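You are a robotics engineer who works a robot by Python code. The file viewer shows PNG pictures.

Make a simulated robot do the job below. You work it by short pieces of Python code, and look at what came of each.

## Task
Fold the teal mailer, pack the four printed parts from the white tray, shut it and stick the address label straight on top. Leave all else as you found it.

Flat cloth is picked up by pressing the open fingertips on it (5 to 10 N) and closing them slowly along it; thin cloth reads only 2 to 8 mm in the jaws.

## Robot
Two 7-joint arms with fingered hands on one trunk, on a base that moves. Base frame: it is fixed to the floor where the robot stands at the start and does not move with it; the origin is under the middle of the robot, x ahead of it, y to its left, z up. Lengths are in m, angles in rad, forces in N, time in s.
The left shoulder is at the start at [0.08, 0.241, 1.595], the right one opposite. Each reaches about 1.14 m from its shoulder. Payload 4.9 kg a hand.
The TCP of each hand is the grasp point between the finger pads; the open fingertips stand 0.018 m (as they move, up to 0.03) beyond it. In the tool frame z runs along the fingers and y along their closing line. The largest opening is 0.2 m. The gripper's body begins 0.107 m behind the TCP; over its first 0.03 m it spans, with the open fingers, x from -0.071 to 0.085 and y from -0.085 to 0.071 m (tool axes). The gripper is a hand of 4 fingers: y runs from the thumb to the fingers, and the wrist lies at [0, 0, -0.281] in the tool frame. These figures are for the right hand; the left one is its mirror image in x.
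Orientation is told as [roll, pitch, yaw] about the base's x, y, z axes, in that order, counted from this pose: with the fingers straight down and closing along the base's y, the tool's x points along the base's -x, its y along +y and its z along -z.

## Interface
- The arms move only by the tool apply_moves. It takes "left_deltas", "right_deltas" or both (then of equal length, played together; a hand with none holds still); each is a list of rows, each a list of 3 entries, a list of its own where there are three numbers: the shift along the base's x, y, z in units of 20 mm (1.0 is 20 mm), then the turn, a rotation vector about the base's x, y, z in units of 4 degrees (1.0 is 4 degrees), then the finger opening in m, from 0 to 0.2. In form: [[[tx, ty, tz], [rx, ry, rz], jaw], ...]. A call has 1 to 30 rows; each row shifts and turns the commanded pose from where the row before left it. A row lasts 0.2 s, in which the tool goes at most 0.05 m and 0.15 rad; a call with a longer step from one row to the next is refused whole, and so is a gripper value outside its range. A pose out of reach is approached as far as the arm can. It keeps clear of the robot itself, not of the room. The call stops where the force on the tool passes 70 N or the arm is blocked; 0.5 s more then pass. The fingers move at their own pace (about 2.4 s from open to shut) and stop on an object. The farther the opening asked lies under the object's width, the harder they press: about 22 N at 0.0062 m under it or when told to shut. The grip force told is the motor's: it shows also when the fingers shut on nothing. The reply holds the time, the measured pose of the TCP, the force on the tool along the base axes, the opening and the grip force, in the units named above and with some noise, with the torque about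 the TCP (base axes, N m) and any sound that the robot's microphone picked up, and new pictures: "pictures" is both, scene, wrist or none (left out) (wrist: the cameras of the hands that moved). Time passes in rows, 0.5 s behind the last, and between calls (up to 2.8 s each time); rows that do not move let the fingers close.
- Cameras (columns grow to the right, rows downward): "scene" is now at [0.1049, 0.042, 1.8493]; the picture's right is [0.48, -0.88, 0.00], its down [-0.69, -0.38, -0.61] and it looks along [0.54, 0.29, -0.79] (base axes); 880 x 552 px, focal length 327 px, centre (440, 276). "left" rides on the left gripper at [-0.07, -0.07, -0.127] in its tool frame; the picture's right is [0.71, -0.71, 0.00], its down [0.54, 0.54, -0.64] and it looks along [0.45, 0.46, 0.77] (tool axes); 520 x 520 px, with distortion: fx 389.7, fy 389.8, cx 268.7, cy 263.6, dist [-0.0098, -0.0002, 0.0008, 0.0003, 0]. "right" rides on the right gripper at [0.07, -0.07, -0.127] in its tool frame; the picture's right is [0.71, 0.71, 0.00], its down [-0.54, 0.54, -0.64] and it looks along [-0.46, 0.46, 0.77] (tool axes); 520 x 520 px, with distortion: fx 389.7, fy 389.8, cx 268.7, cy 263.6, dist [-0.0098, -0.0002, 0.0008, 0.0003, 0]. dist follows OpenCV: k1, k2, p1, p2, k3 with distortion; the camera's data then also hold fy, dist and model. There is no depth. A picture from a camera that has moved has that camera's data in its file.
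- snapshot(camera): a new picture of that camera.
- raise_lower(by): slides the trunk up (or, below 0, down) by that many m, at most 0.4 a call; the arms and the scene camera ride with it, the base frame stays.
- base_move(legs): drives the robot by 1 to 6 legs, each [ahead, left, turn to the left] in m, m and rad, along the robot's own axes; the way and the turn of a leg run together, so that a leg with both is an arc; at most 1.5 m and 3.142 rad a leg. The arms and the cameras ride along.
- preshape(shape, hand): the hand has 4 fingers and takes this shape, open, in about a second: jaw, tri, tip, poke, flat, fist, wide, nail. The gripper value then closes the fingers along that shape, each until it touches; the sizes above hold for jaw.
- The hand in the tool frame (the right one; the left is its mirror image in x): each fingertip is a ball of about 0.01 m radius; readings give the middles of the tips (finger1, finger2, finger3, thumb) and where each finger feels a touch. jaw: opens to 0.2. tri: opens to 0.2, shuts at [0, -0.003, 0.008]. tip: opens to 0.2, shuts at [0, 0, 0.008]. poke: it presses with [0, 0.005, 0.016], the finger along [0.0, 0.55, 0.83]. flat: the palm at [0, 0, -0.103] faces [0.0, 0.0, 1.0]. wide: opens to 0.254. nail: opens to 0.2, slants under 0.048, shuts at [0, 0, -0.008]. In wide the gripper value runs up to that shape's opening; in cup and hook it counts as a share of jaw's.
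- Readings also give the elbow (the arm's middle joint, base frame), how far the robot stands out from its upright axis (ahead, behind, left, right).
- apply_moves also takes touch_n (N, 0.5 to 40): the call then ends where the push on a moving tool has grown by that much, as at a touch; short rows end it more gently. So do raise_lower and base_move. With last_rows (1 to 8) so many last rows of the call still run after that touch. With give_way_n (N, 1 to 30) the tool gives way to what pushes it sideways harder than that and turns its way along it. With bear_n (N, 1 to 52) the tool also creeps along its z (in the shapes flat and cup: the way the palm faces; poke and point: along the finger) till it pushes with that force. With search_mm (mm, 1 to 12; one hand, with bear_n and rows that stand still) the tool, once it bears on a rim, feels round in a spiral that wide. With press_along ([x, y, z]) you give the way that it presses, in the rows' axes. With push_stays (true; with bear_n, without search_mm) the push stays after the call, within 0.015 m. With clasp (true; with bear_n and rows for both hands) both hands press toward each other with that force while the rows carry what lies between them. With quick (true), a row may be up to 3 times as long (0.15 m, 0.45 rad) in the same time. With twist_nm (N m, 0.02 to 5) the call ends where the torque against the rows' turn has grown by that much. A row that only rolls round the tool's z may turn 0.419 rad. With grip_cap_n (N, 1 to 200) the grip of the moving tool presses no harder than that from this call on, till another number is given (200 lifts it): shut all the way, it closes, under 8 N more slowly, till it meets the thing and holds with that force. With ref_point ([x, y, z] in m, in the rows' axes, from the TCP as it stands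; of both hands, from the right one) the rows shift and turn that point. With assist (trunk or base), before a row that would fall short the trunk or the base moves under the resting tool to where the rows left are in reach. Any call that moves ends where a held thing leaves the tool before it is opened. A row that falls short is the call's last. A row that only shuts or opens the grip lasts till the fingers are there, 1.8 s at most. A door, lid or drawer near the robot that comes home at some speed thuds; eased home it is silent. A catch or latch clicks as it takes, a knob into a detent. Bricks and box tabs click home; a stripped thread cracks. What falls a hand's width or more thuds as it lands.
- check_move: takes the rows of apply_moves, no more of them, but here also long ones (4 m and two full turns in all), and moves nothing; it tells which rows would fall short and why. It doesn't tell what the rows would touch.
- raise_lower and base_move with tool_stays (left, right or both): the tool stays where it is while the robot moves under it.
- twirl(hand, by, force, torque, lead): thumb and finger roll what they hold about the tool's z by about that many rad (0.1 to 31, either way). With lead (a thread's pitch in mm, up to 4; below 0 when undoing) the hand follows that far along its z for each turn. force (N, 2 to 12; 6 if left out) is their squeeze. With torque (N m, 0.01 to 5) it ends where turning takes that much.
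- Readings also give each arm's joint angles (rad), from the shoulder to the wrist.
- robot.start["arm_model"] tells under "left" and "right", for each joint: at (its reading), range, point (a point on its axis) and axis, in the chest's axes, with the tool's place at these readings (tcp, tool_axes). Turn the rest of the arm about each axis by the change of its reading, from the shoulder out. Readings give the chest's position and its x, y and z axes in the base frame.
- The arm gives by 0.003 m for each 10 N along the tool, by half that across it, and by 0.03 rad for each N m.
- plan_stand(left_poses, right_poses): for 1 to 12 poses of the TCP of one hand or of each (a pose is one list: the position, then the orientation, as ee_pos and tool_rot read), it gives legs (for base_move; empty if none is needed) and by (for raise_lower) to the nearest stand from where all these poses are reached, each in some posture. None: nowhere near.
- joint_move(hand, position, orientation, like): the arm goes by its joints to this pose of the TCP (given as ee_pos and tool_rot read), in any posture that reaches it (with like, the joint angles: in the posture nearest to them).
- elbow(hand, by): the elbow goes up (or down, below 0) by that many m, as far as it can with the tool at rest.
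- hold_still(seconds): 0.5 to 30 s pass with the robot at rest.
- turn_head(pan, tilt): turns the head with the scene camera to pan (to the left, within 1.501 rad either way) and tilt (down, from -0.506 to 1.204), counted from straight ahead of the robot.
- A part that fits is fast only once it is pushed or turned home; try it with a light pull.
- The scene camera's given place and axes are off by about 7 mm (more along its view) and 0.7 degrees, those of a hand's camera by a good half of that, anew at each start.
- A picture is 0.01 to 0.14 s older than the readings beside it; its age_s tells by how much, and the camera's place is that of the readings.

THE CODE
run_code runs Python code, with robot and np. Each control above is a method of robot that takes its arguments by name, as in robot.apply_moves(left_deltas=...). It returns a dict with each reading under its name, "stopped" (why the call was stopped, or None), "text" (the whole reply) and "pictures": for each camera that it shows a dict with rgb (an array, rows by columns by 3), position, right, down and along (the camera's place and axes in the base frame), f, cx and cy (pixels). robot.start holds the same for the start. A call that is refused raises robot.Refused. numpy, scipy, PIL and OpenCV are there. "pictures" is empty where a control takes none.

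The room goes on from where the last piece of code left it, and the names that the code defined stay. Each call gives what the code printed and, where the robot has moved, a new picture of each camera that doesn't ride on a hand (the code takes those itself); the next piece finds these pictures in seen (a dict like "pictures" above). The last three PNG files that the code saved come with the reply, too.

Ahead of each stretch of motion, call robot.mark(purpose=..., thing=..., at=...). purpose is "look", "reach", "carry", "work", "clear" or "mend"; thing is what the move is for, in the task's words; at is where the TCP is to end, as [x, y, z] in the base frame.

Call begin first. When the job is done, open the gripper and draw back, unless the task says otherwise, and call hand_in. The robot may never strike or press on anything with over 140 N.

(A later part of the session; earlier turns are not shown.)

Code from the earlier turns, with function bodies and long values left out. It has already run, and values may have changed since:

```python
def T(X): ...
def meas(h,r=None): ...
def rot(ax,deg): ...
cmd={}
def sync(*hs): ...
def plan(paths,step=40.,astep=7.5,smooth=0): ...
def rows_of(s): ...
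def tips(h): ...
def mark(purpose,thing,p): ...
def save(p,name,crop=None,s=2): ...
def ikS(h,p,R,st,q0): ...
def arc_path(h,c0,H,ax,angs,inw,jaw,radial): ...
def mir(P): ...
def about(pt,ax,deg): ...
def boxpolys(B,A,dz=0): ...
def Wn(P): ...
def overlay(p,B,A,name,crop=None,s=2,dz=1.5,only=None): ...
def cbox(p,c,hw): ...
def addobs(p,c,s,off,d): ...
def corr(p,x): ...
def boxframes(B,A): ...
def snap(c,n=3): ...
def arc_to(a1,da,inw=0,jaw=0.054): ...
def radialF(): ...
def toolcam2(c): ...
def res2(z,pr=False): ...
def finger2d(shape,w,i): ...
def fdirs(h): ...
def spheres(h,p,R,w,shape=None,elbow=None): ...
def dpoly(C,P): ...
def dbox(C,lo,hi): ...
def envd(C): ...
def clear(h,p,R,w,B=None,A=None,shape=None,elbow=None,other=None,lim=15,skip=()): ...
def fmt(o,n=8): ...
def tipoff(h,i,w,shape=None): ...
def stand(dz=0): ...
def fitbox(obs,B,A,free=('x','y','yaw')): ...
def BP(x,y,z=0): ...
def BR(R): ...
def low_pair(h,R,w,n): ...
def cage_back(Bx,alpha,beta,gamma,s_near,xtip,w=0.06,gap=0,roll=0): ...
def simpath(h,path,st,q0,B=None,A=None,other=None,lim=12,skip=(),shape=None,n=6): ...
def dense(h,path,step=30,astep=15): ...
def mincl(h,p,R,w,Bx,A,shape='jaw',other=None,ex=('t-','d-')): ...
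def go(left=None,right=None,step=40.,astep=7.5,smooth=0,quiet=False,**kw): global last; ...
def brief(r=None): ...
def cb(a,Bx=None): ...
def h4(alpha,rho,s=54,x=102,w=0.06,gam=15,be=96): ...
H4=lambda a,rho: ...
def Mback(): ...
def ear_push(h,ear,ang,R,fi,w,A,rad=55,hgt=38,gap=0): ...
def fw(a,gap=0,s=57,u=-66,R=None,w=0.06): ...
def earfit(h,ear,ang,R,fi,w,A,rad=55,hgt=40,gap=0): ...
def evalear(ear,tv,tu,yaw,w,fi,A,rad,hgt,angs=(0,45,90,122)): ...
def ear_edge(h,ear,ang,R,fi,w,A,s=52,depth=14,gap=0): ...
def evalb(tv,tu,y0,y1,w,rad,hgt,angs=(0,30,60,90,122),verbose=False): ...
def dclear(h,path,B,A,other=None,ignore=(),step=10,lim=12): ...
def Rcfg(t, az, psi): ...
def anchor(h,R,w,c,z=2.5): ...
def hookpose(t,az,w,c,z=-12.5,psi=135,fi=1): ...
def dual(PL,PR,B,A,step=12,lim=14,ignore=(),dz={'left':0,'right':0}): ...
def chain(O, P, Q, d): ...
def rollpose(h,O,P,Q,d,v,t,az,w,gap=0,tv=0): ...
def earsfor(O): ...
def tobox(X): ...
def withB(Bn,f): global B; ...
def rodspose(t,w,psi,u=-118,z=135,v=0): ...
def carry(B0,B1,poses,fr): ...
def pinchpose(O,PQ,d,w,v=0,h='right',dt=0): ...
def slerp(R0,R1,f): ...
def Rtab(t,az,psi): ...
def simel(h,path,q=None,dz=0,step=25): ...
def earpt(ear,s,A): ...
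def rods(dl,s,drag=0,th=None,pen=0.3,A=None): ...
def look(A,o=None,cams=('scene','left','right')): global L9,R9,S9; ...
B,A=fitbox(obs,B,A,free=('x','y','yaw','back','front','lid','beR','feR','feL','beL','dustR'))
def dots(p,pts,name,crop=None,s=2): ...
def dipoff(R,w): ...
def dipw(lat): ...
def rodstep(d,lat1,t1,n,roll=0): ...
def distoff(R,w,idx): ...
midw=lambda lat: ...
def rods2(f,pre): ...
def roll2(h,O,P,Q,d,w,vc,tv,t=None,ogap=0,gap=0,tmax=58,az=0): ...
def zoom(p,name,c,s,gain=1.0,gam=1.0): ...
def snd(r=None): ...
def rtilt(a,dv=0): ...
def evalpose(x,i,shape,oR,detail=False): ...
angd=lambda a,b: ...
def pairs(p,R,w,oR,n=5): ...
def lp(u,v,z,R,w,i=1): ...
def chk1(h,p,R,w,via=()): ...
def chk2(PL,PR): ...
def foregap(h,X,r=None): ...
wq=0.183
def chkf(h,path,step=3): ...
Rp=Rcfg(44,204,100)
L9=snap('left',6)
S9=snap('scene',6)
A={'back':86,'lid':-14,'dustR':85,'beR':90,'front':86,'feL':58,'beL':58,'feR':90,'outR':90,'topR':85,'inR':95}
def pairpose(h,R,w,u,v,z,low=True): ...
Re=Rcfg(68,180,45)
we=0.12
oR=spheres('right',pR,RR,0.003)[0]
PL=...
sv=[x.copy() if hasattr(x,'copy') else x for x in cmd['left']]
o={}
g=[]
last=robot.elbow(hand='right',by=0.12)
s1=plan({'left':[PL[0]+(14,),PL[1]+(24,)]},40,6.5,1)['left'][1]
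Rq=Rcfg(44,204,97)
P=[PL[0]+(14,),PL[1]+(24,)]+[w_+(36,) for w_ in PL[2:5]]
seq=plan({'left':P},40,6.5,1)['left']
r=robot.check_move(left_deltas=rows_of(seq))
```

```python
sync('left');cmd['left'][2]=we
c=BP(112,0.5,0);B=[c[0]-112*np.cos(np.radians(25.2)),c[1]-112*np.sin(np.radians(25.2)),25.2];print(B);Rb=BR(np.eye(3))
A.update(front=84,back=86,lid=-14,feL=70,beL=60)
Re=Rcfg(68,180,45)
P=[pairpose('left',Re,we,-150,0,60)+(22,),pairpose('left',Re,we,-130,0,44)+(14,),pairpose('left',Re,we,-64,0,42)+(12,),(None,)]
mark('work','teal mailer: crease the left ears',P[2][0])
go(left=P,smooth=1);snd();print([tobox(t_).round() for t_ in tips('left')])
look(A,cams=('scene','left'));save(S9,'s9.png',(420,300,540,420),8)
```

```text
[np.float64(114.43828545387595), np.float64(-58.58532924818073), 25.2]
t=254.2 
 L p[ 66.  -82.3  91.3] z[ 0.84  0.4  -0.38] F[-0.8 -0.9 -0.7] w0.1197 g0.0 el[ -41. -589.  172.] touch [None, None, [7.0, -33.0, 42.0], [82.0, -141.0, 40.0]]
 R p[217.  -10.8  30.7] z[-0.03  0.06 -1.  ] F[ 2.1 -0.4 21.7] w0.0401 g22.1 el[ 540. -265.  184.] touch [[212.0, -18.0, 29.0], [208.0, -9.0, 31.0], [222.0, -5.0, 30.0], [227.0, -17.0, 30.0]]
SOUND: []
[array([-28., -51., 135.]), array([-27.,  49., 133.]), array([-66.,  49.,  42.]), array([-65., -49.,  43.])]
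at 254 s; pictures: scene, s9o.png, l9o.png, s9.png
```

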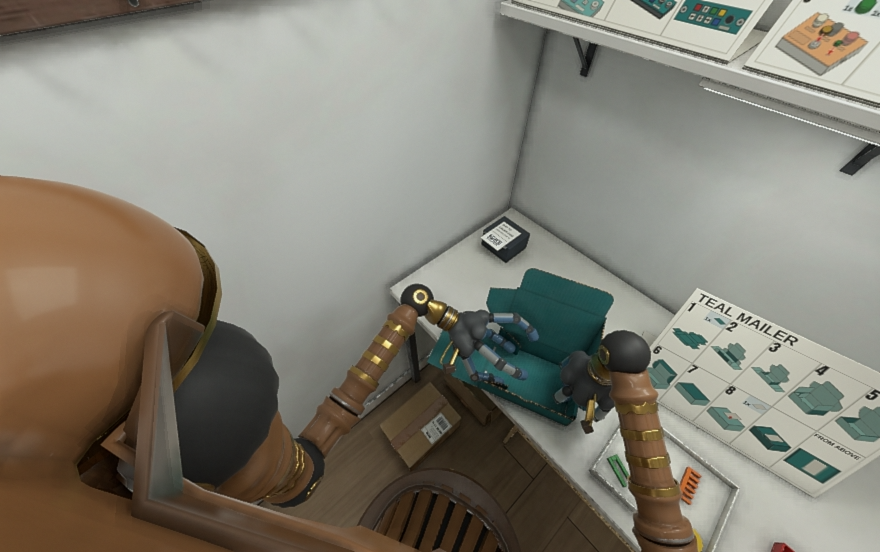

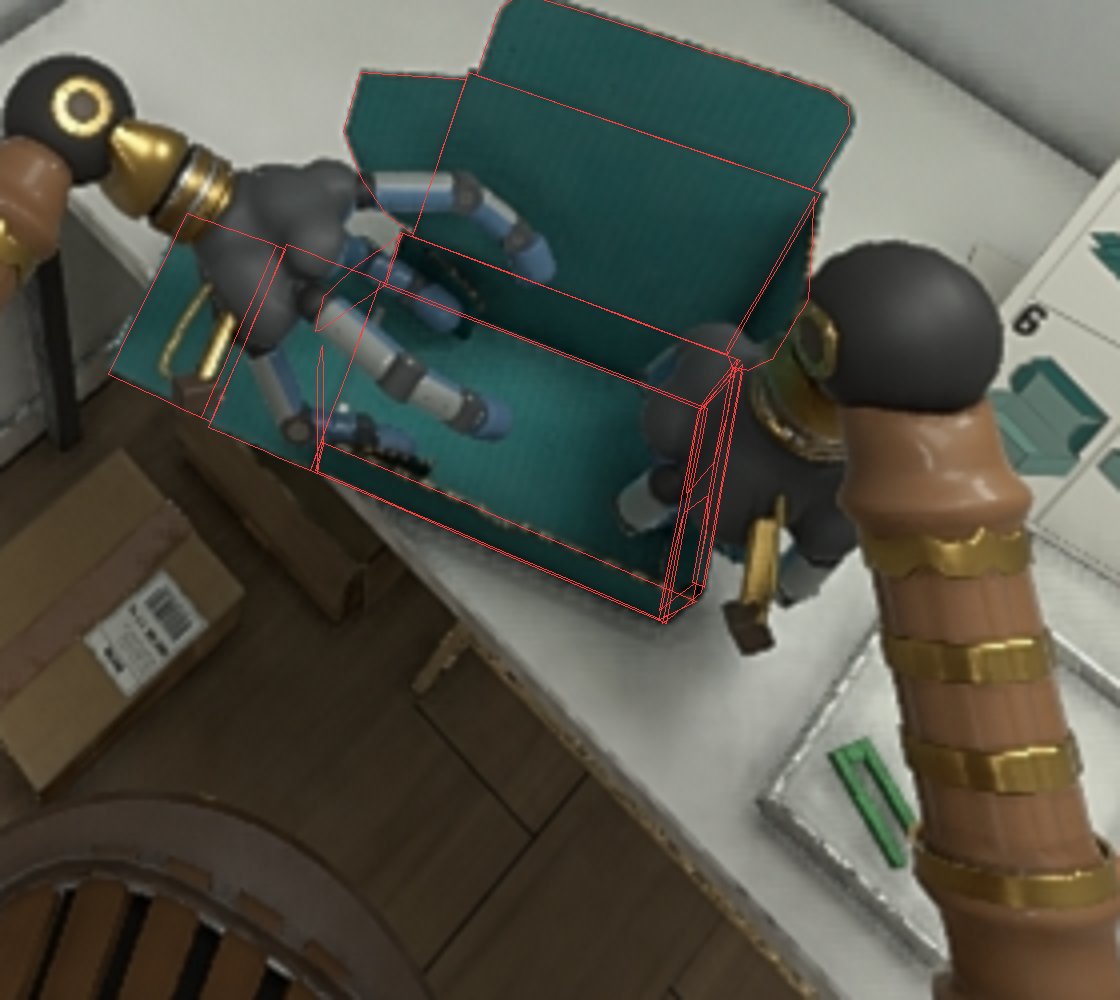

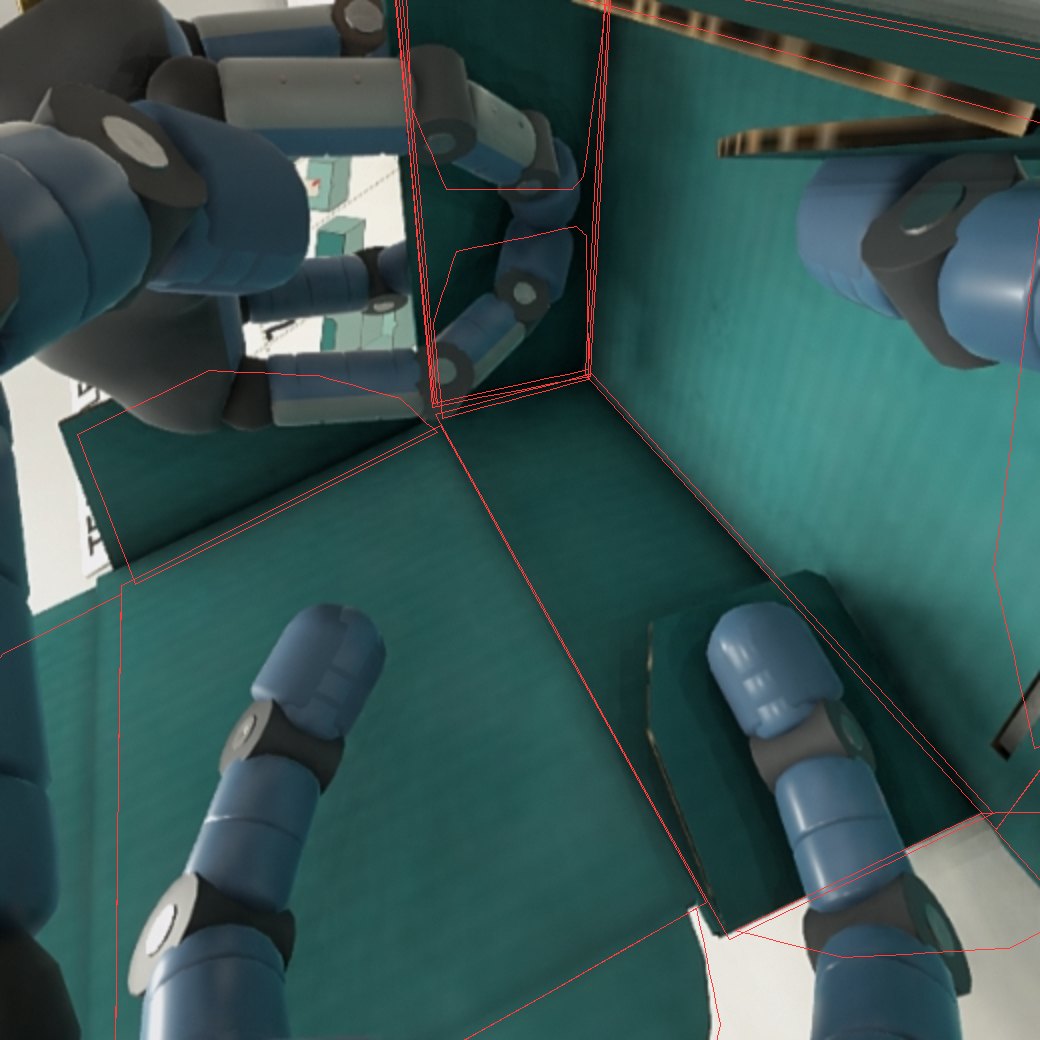

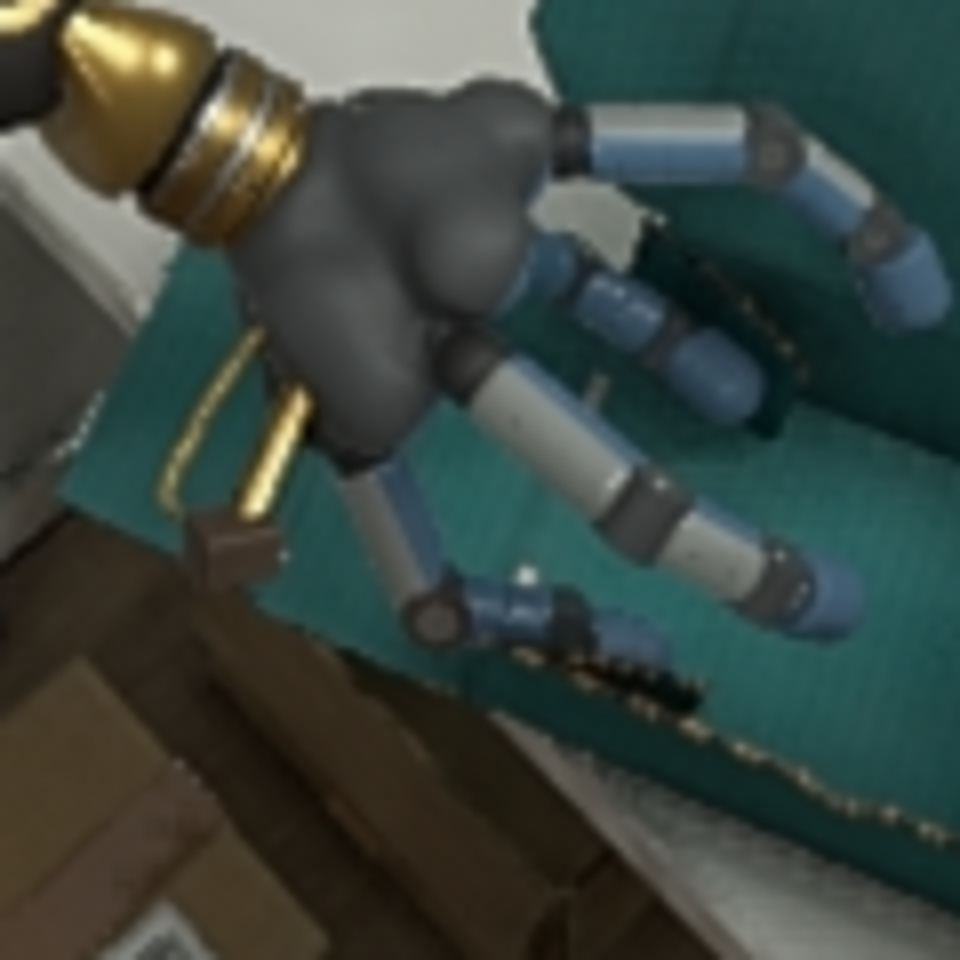

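```python
P=[pairpose('left',Re,we,-130,0,45)+(22,),pairpose('left',Re,we,-160,-6,52)+(22,)]
mark('clear','teal mailer: left ears',P[-1][0])
go(left=P,smooth=1);snd()
A.update(feL=85,beL=85)
look(A,cams=('scene','left'));overlay(S9,B,A,'s9.png',(420,300,540,420),8)
```

```text
t=255.8 
 L p[ -21.6 -130.4  103.3] z[ 0.84  0.4  -0.37] F[ 0.1 -0.3 -0.2] w0.1204 g0.0 el[ -43. -600.  177.] 
 R p[216.9 -10.8  30.7] z[-0.03  0.06 -1.  ] F[ 3.2 -0.4 21.1] w0.0401 g22.2 el[ 540. -265.  184.] touch [[212.0, -18.0, 30.0], [208.0, -9.0, 31.0], [220.0, -4.0, 31.0], [226.0, -17.0, 30.0]]
  ! left off cmd by [-3.5 -2.8  2.2] deg 0.3
SOUND: []
at 256 s; pictures: scene, s9o.png, l9o.png, s9.png
```

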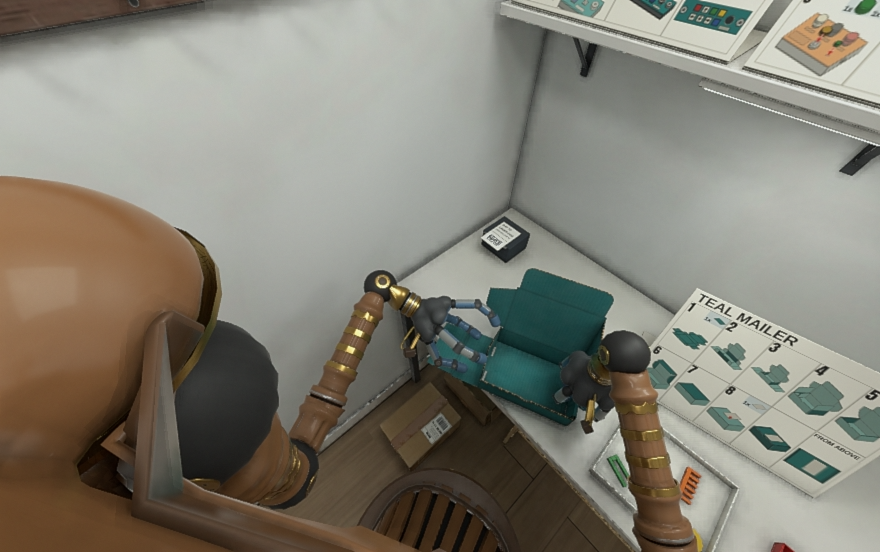

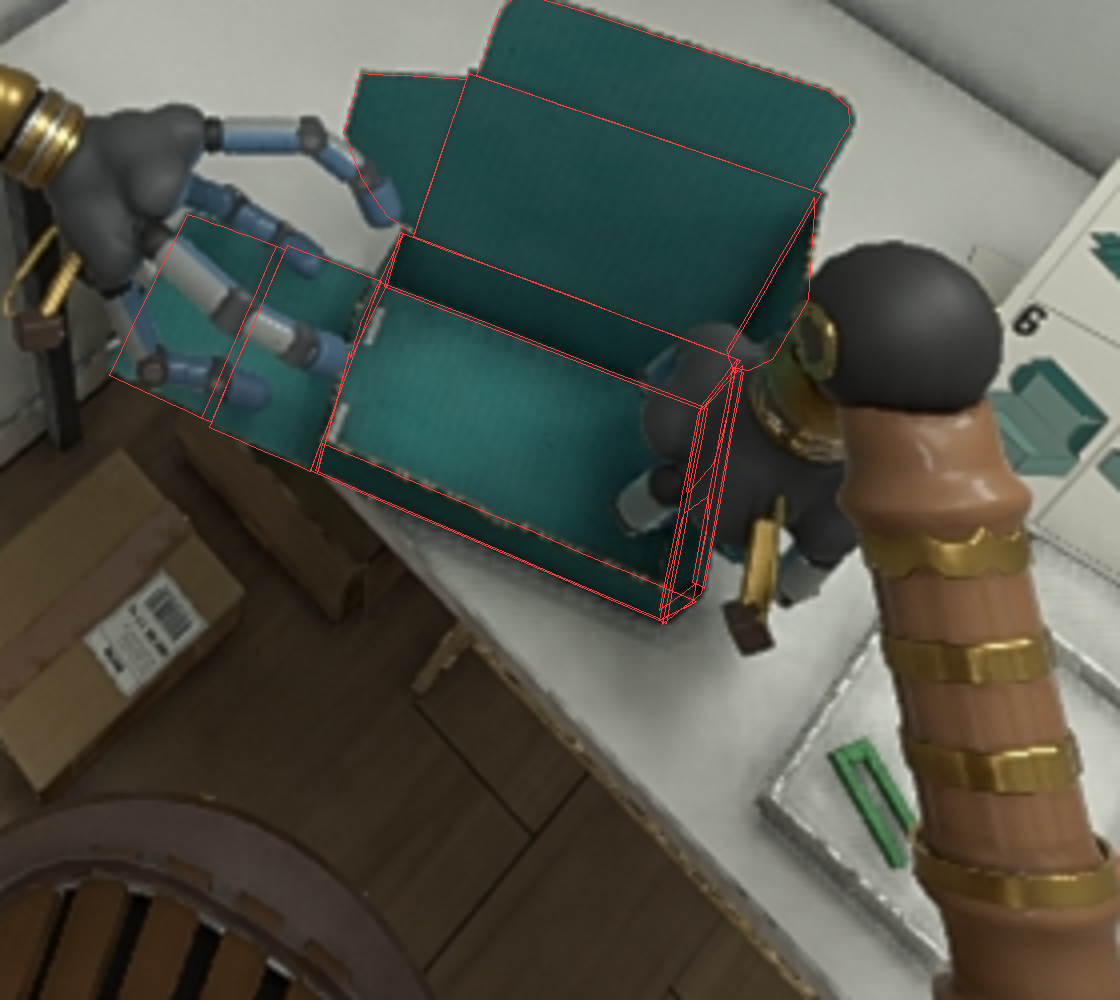

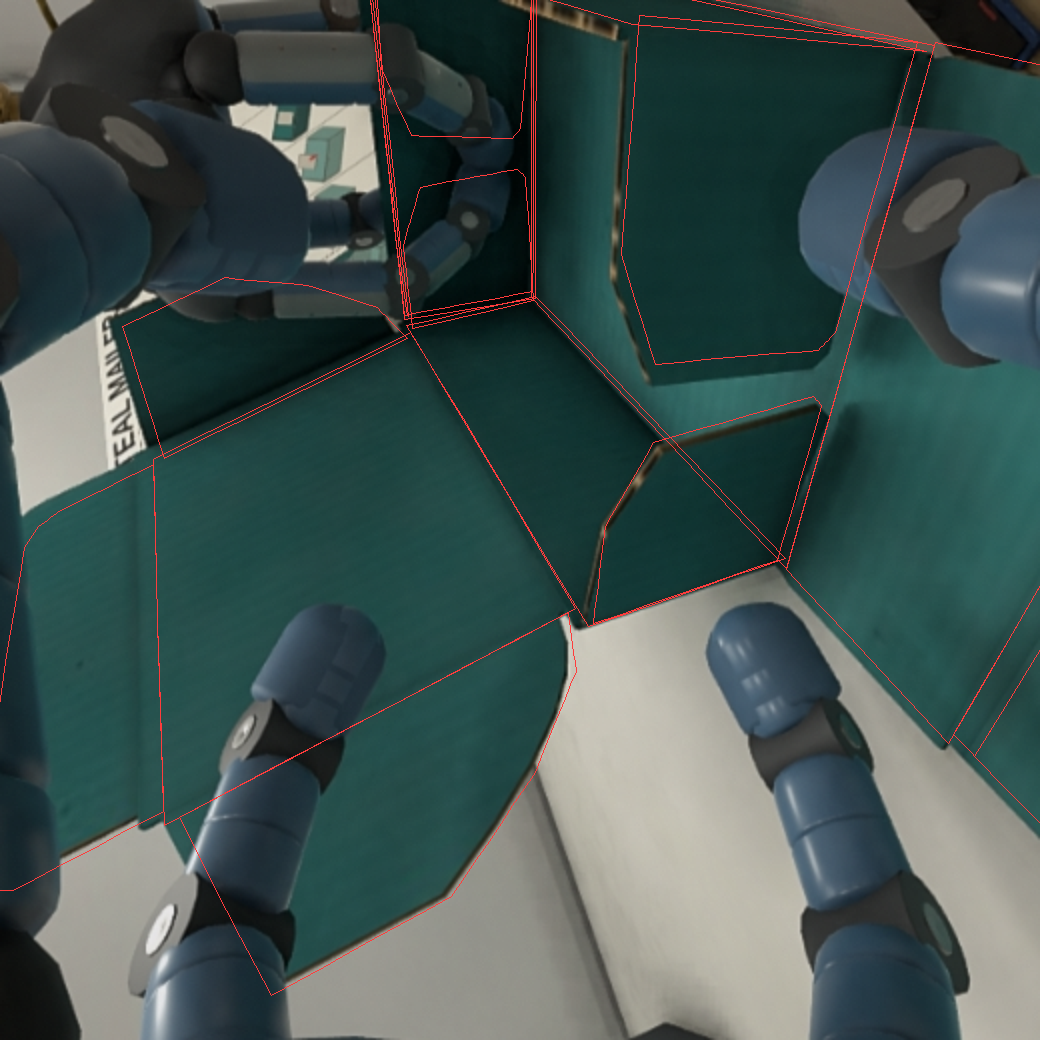

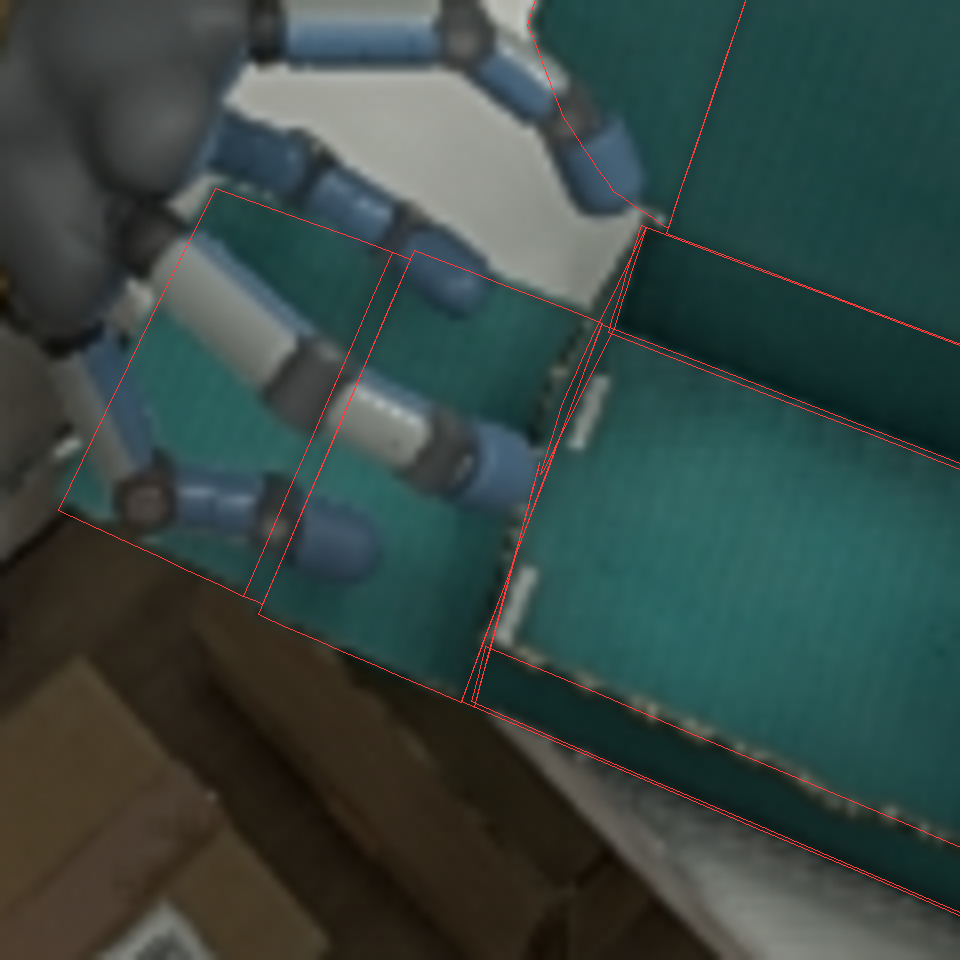

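```python
def camtcp(h,pic):
    # TCP from a hand camera's pose
    s=1 if h=='right' else -1;p,R=meas(h);return T(pic['position'])*1000-R@np.array([70*s,-70,-127.])
print(camtcp('left',L9),meas('left')[0],cmd['left'][0])
A.update(feL=84,beL=84,front=85,back=86)
def f2pose(u,v,z,t,az,w,tv=0):
    R=rot(Rb[:,0],tv)@Rcfg(t,180-az,45-az);return lp(u,v,z,R,w)
PH=[f2pose(-175,-90,138,72,-6,.13),f2pose(-218,-116,50,78,-13,.13),f2pose(-243,-104,-24,80,-15,.13),rollpose('left',0,0,0,56,-56,80,-15,.13,gap=10)[0]]
def pathclear(h,path,A_,other=None,lim=20,step=12,smooth=2,skip0=0,ignore=()):
    seq=plan({h:path},step,4,smooth)[h];o={}
    for s_ in seq[skip0:]:
        for k,v in clear(h,s_[0],s_[1],s_[2],B,A_,None,None,other,lim=lim).items():
            if not any(t in k for t in ignore): o[k]=min(o.get(k,99),v)
    return o
print(fmt(pathclear('left',PH,A,oR),10));q=simel('left',PH)
def facegap(wp,O,P,Q,h='left'):
    s=1 if h=='right' else -1;X,n=chain(O,P,Q,0);e=np.array([-n[1],n[0]]);o=[]
    for i in range(4):
        t_=tobox(wp[0]+wp[1]@tipoff(h,i,wp[2]));x=np.array([s*t_[0]-115.5,t_[2]])-X;o.append((round(x@n-12.5),round(x@e),round(t_[1]),round(t_[2])))
    return o
specs=[(10,3,3,55,-56,80,-15,.13,0),(25,4,4,55,-56,76,-14,.12,0),(40,4,4,55,-56,70,-9,.11,4),(52,4,4,55,-50,64,-2,.10,9),(64,4,4,56,-10,61,0,.09,11),(76,4,4,58,28,58,0,.075,11),(86,5,5,60,28,58,0,.06,9)]
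for s_ in specs:
    wp,Ax=rollpose('left',*s_[:8],tv=s_[8]);e,q,el,wr=ikS('left',wp[0],wp[1],stand(),q);print(s_[0],wp[0].round(),e,q[[3,5,6]],wr,facegap(wp,*s_[:3])[:2],fmt(clear('left',*wp,B,{**A,**Ax},None,el,oR,lim=20,skip=('inL',)),5))
r2=[(88,11,11,61,.06),(90,21,21,56,.08),(90,33,33,50,.10),(90,45,45,46,.10),(90,51,51,46,.092),(90,56,56,46,.083),(90,62,62,46,.074),(90,67,67,46,.065),(90,73,73,46,.055),(90,78,78,46,.045),(90,84,84,46,.034),(90,90,90,46,.023)]
for s_ in r2:
    wp,Ax,tx=roll2('left',*s_,-3,7);e,q,el,wr=ikS('left',wp[0],wp[1],stand(),q);print(s_[:2],wp[0].round(),e,q[[3,5,6]],tx,fmt(clear('left',*wp,B,{**A,**Ax},None,el,oR,lim=16,skip=('inL','outL','topL','feL','beL')),5))
```

```text
[ -14.6286 -119.1109  101.1107] [ -21.5949 -130.4025  103.3   ] [ -18.109  -127.5885  101.0667]
f2m-inL:2 f2d-inL:3 f2t-inL:8 f3m-inL:18 f3d-inL:20
left max err 0.0 q4max 2.04 q6min -1.65 q7 -1.30..-0.66 elbow u -52..-6 wrist u min -279
10 [ -67. -267.  -33.] 0.0 [ 1.53 -1.52 -1.16] [-278. -446.   16.] [(-8, 29, -158, 18), (0, 55, -56, 18)] 
25 [ -63. -262.    8.] 0.0 [ 1.72 -1.48 -1.02] [-274. -435.   76.] [(-13, 35, -152, 54), (0, 55, -56, 54)] 
40 [ -57. -252.   41.] 0.0 [ 1.86 -1.5  -0.95] [-273. -407.  134.] [(-6, 41, -147, 78), (0, 55, -56, 85)] 
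52 [ -54. -234.   64.] 0.0 [ 1.95 -1.56 -0.92] [-270. -367.  184.] [(4, 42, -134, 92), (0, 55, -50, 105)] 
64 [ -53. -184.   85.] 0.0 [ 1.98 -1.61 -0.84] [-264. -312.  218.] [(5, 42, -86, 107), (0, 56, -10, 122)] 
76 [ -46. -135.  104.] 0.0 [ 2.   -1.67 -0.75] [-249. -262.  250.] [(1, 45, -38, 121), (0, 58, 28, 134)] 
86 [ -21. -119.  117.] 0.0 [ 2.03 -1.67 -0.66] [-227. -242.  264.] [(-1, 51, -28, 132), (0, 60, 28, 141)] 
(88, 11) [  -1. -117.  125.] 0.0 [ 2.05 -1.66 -0.59] t58 ogap6.4 [[-9, 141], [-9, 148], [21, 100], [21, 94]] 
(90, 21) [  14. -110.  110.] 0.0 [ 2.08 -1.63 -0.54] t53 ogap0.0 [[-31, 129], [-31, 137], [12, 82], [12, 73]] 
(90, 33) [  21. -107.   89.] 0.0 [ 2.08 -1.6  -0.52] t48 ogap-0.0 [[-45, 110], [-45, 120], [11, 57], [11, 47]] 
(90, 45) [  24. -105.   72.] 0.0 [ 2.1  -1.59 -0.47] t43 ogap0.0 [[-51, 89], [-51, 100], [12, 43], [12, 32]] 
(90, 51) [  26. -105.   68.] 0.0 [ 2.13 -1.64 -0.41] t36 ogap-0.0 [[-53, 79], [-53, 89], [11, 43], [11, 33]] 
(90, 56) [  27. -104.   65.] 0.0 [ 2.16 -1.71 -0.35] t28 ogap-0.0 [[-53, 70], [-53, 79], [12, 45], [12, 36]] 
(90, 62) [  27. -104.   60.] 0.0 [ 2.17 -1.78 -0.31] t21 ogap-0.0 [[-51, 60], [-51, 68], [12, 45], [12, 37]] f1m-front:16
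(90, 67) [  27. -104.   58.] 0.0 [ 2.16 -1.88 -0.29] t11 ogap0.0 [[-48, 52], [-48, 59], [12, 48], [12, 41]] f1m-front:15
(90, 73) [  26. -105.   55.] 0.0 [ 2.11 -1.97 -0.29] t0 ogap-0.4 [[-42, 43], [-42, 50], [11, 50], [11, 43]] f1m-front:14
(90, 78) [  23. -106.   48.] 0.0 [ 2.1  -1.96 -0.29] t0 ogap-1.6 [[-36, 37], [-36, 43], [10, 43], [10, 37]] f1m-front:14 f1p-front:14
(90, 84) [  20. -108.   42.] 0.0 [ 2.1  -1.94 -0.29] t0 ogap-1.2 [[-28, 31], [-28, 36], [10, 36], [10, 31]] f1p-front:13 f1m-front:16
(90, 90) [  14. -110.   35.] 0.0 [ 2.12 -1.85 -0.3 ] t8 ogap-0.0 [[-19, 27], [-19, 31], [12, 26], [12, 23]] f4t-table:12 f4t-base:12 f1t-base:14 f1p-front:15 f3t-base:15
at 256 s; pictures: none, as the robot has not moved
```

```python
def rp(u,v,z,R,w,i=1): return (BP(u,v,z)-R@tipoff('right',i,w),R,w)
RpR=Rcfg(44,-24,80)
for dz in (0,0.08,0.14,0.2):
    print('dz',dz);q=np.array(last['left_joint angles'])
    for nm_,wp in [('cur',(cmd['left'][0],cmd['left'][1]))]+[('ph%d'%i,w_) for i,w_ in enumerate(PH)]+[('r40',rollpose('left',*specs[2][:8],tv=4)[0]),('r73',roll2('left',*r2[8],-3,7)[0]),('r90',roll2('left',*r2[11],-3,3,t=0)[0])]:
        e,q,el,wr=ikS('left',wp[0],wp[1],stand(dz),q);print('   ',nm_,e,q[[3,5,6]],el,wr)
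    qr=np.array(last['right_joint angles'])
    for nm_,wp in [('pinch',meas('right')),('press',rp(-110.5,-63,87,RpR,0.183))]:
        e,qr,el,wr=ikS('right',wp[0],wp[1],stand(dz),qr);print('   R',nm_,e,qr,el,wr)
```

```text
dz 0
    cur 0.0 [ 1.86 -1.72 -0.65] [ -38. -591.  174.] [-254. -239.  206.]
    ph0 0.0 [ 2.04 -1.5  -0.8 ] [ -22. -768.  230.] [-227. -411.  177.]
    ph1 0.0 [ 1.75 -1.48 -1.11] [   5. -773.  231.] [-232. -480.   58.]
    ph2 0.0 [ 1.44 -1.53 -1.29] [  -7. -727.  208.] [-251. -487.  -26.]
    ph3 0.0 [ 1.39 -1.57 -1.25] [ -20. -688.  193.] [-279. -446.  -23.]
    r40 0.0 [ 1.86 -1.55 -0.95] [ -23. -729.  210.] [-273. -407.  134.]
    r73 0.0 [ 2.11 -1.97 -0.31] [  16. -516.  168.] [  40. -136.  333.]
    r90 0.0 [ 2.05 -1.99 -0.35] [  17. -510.  169.] [  21. -123.  316.]
   R pinch 0.0 [-1.86 -0.19  1.46  2.03  0.18 -1.94 -0.41] [ 512. -294.  175.] [226. -26. 311.]
   R press 0.0 [-1.32 -0.53  0.39  2.33  0.36 -1.08  1.1 ] [ 662. -340.  209.] [ 262. -256.  278.]
dz 0.08
    cur 0.0 [ 1.67 -1.65 -0.84] [ -38. -589.  254.] [-254. -239.  206.]
    ph0 0.0 [ 1.83 -1.46 -0.97] [ -27. -752.  302.] [-227. -411.  177.]
    ph1 0.0 [ 1.49 -1.48 -1.29] [  -8. -738.  293.] [-232. -480.   58.]
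    ph2 0.0 [ 1.11 -1.56 -1.49] [ -25. -671.  269.] [-251. -487.  -26.]
    ph3 0.0 [ 1.05 -1.61 -1.46] [ -37. -629.  260.] [-279. -446.  -23.]
    r40 0.0 [ 1.63 -1.48 -1.12] [ -35. -712.  284.] [-273. -407.  134.]
    r73 0.0 [ 1.97 -1.77 -0.26] [   2. -540.  248.] [  40. -136.  333.]
    r90 0.0 [ 1.9  -1.79 -0.31] [   6. -532.  248.] [  21. -123.  316.]
   R pinch 0.0 [-1.79 -0.31  1.27  1.88  0.27 -1.72 -0.29] [ 555. -275.  265.] [226. -26. 311.]
   R press 0.0 [-1.24 -0.53  0.31  2.15  0.38 -0.9   1.01] [ 664. -357.  289.] [ 262. -256.  278.]
dz 0.14
    cur 0.0 [ 1.5  -1.63 -0.98] [ -31. -573.  312.] [-254. -239.  206.]
    ph0 0.0 [ 1.65 -1.45 -1.1 ] [ -28. -730.  351.] [-227. -411.  177.]
    ph1 0.0 [ 1.25 -1.5  -1.43] [ -17. -699.  337.] [-232. -480.   58.]
    ph2 0.0 [ 0.75 -1.56 -1.7 ] [ -62. -613.  321.] [-251. -487.  -26.]
    ph3 0.0 [ 0.65 -1.52 -1.71] [ -99. -580.  326.] [-279. -446.  -23.]
    r40 0.0 [ 1.44 -1.23 -1.29] [-119. -714.  366.] [-273. -407.  134.]
    r73 0.0 [ 1.84 -1.63 -0.2 ] [ -18. -546.  309.] [  40. -136.  333.]
    r90 0.0 [ 1.77 -1.64 -0.27] [ -10. -536.  309.] [  21. -123.  316.]
   R pinch 0.0 [-1.78 -0.31  1.21  1.74  0.26 -1.58 -0.29] [ 556. -277.  325.] [226. -26. 311.]
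   R press 0.0 [-1.21 -0.51  0.27  2.    0.4  -0.78  0.93] [ 657. -364.  345.] [ 262. -256.  278.]
dz 0.2
    cur 0.0 [ 1.3  -1.66 -1.15] [ -16. -537.  369.] [-254. -239.  206.]
    ph0 0.0 [ 1.45 -1.47 -1.24] [ -21. -696.  397.] [-227. -411.  177.]
    ph1 0.0 [ 0.95 -1.56 -1.6 ] [ -23. -639.  380.] [-232. -480.   58.]
    ph2 13.7 [ 0.19 -1.48 -2.03] [-116. -515.  390.] [-244. -488.   -4.]
    ph3 19.8 [ 0.27 -1.43 -1.94] [-127. -511.  394.] [-266. -451.    8.]
    r40 0.0 [ 1.2  -1.06 -1.54] [-187. -672.  441.] [-273. -407.  134.]
    r73 0.0 [ 1.69 -1.48 -0.13] [ -40. -541.  372.] [  40. -136.  333.]
    r90 0.0 [ 1.62 -1.5  -0.22] [ -25. -532.  370.] [  21. -123.  316.]
   R pinch 0.0 [-1.8  -0.29  1.22  1.59  0.24 -1.44 -0.31] [ 546. -280.  382.] [226. -26. 311.]
   R press 0.0 [-1.22 -0.48  0.27  1.83  0.45 -0.65  0.86] [ 644. -363.  400.] [ 262. -256.  278.]
at 256 s; pictures: none, as the robot has not moved
```

```python
pR,RR=meas('right');print(cmd['right'][0],pR,tobox(pR),angd(cmd['right'][1],RR))
Rr=rot(Rb[:,0],11)@Rcfg(0,0,135);pr=BP(112,tobox(pR)[1],32)
A.update(dustR=60)
print(fmt(clear('right',pr,Rr,0.045,B,A,lim=15)));print(fmt(clear('right',pr+[0,0,50],Rr,0.045,B,A,lim=15)));print(fmt(clear('right',pr+[0,0,100],Rr,0.045,B,A,lim=15)))
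mark('clear','teal mailer: right wall',pr+[0,0,100])
go(right=[(pr,Rr,0.0),(None,None,0.045)],astep=4);snd()
look(A,cams=('right',))
```

```text
[215.5464 -11.5213  25.    ] [216.9057 -10.7647  30.7   ] [113.0763  -0.3591  30.7   ] 0.32892118308344187
palm-dustR:3 f1t-base:6 f3t-outR:7 f4t-outR:7 f2t-inR:7 f1t-inR:7 f4t-table:9 f1t-table:9
f4t-outR:7 f1t-inR:7 f4t-topR:7 f1t-topR:7 f2t-inR:8 f2t-topR:8 f3t-outR:8 f3t-topR:8
f3m-dustR:5 f3d-dustR:7 f3t-dustR:11
t=257.0 
 L p[ -20.9 -129.3  102.8] z[ 0.84  0.4  -0.37] F[ 0.5 -0.2  0.2] w0.1204 g0.0 el[ -44. -603.  176.] 
 R p[216.6 -11.1  31.1] z[-0.08  0.17 -0.98] F[-0.8  0.3  0.9] w0.0437 g0.1 el[ 570. -282.  185.] touch [None, None, None, [226.0, -21.0, 27.0]]
SOUND: []
at 257 s; pictures: scene, r9o.png
```

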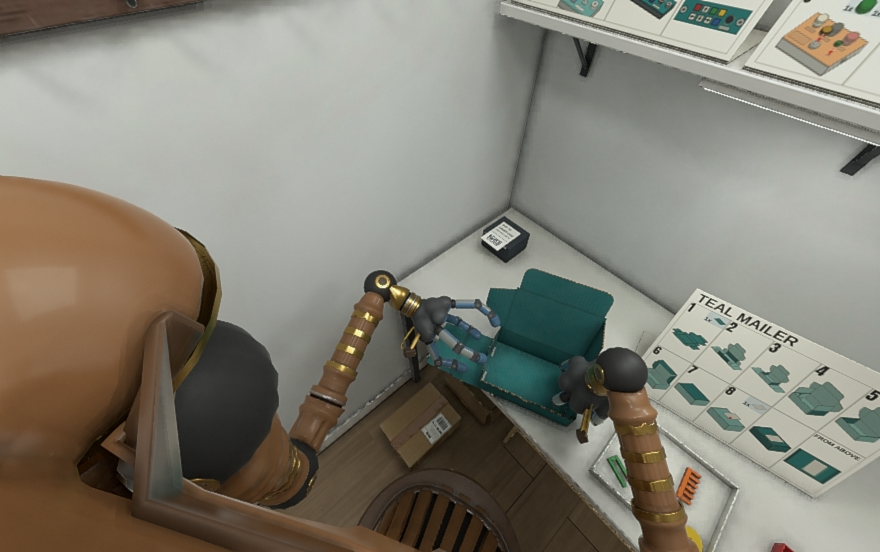

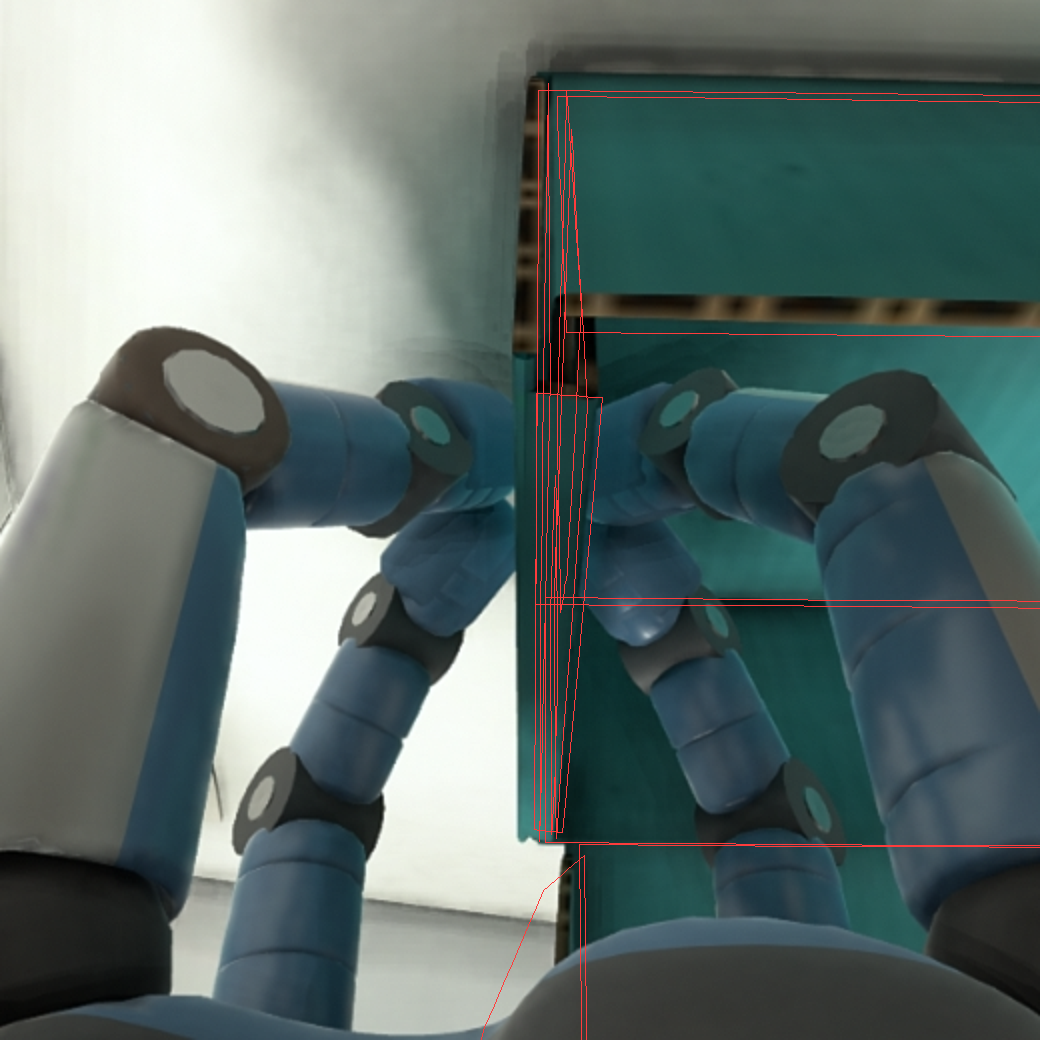

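```python
print(last['right_fingertips'],last['right_touch'])
R9=snap('right',1);save(R9,'r9.png',None,1.5)
```

```text
[[0.016, 0.004, 0.0], [0.0027, 0.0156, 0.0007], [-0.0133, -0.0063, -0.0007], [-0.0006, -0.0188, 0.0012]] [None, None, None, [0.0062, -0.0126, 0.0019]]
at 257 s; pictures: r9.png
```

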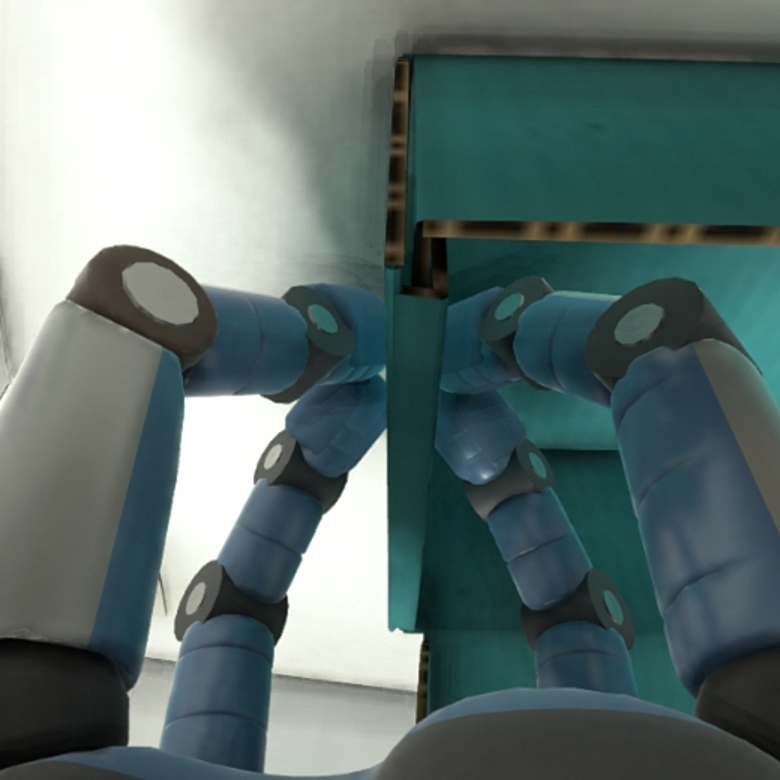

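```python
go(right=[(pr+BR(np.array([0.7,2,2.])),Rr,0.06),(None,)]);print(last['right_fingertips'])
ft=np.array(last['right_fingertips']);rad=np.hypot(ft[:,0],ft[:,1]).min()
if rad>0.022 and not any(last['right_touch']):
    last=robot.raise_lower(by=0.10,tool_stays='left');brief();print({k:v for k,v in last.items() if k not in robot.start and 'touch' not in k})
    sync('left','right');cmd['left'][2]=we;cmd['right'][2]=0.06
    print(last['chest position'],last['left_joint angles'])
    look(A)
```

```text
t=257.8 
 L p[ -20.9 -129.4  102.8] z[ 0.84  0.4  -0.37] F[ 0.2 -0.1  0.3] w0.1204 g0.0 el[ -44. -601.  173.] 
 R p[215.8  -7.8  32.3] z[-0.08  0.17 -0.98] F[0.  0.1 0.1] w0.0596 g0.0 el[ 557. -292.  183.] 
[[0.0384, 0.0003, 0.008], [0.0003, 0.0382, 0.0079], [-0.0378, -0.0012, 0.0082], [0.0002, -0.0391, 0.0082]]
Traceback (most recent call last):
  File "code159", line 3, in <module>
    if rad>0.022 and not any(last['right_touch']):
                             ~~~~^^^^^^^^^^^^^^^
KeyError: 'right_touch'
at 258 s; pictures: scene
```

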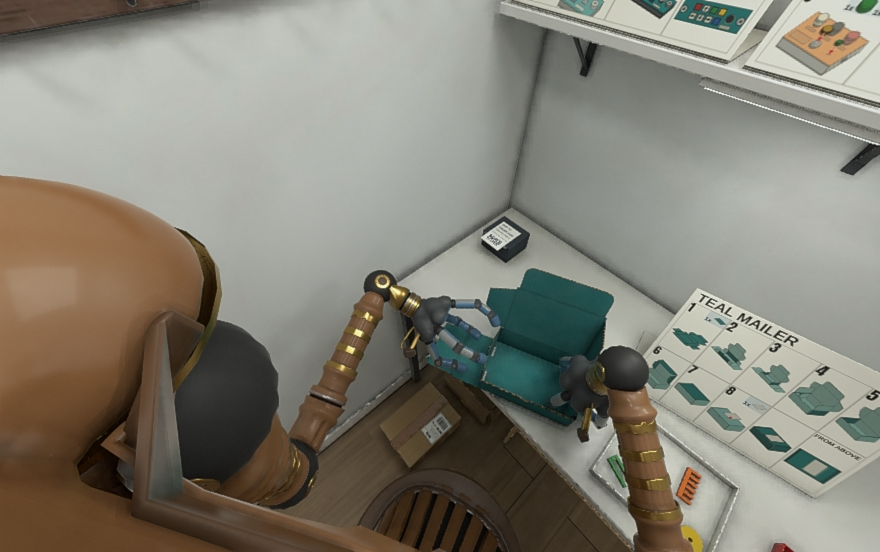

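```python
look(A)
```

```text
at 258 s; pictures: s9o.png, l9o.png, r9o.png
```

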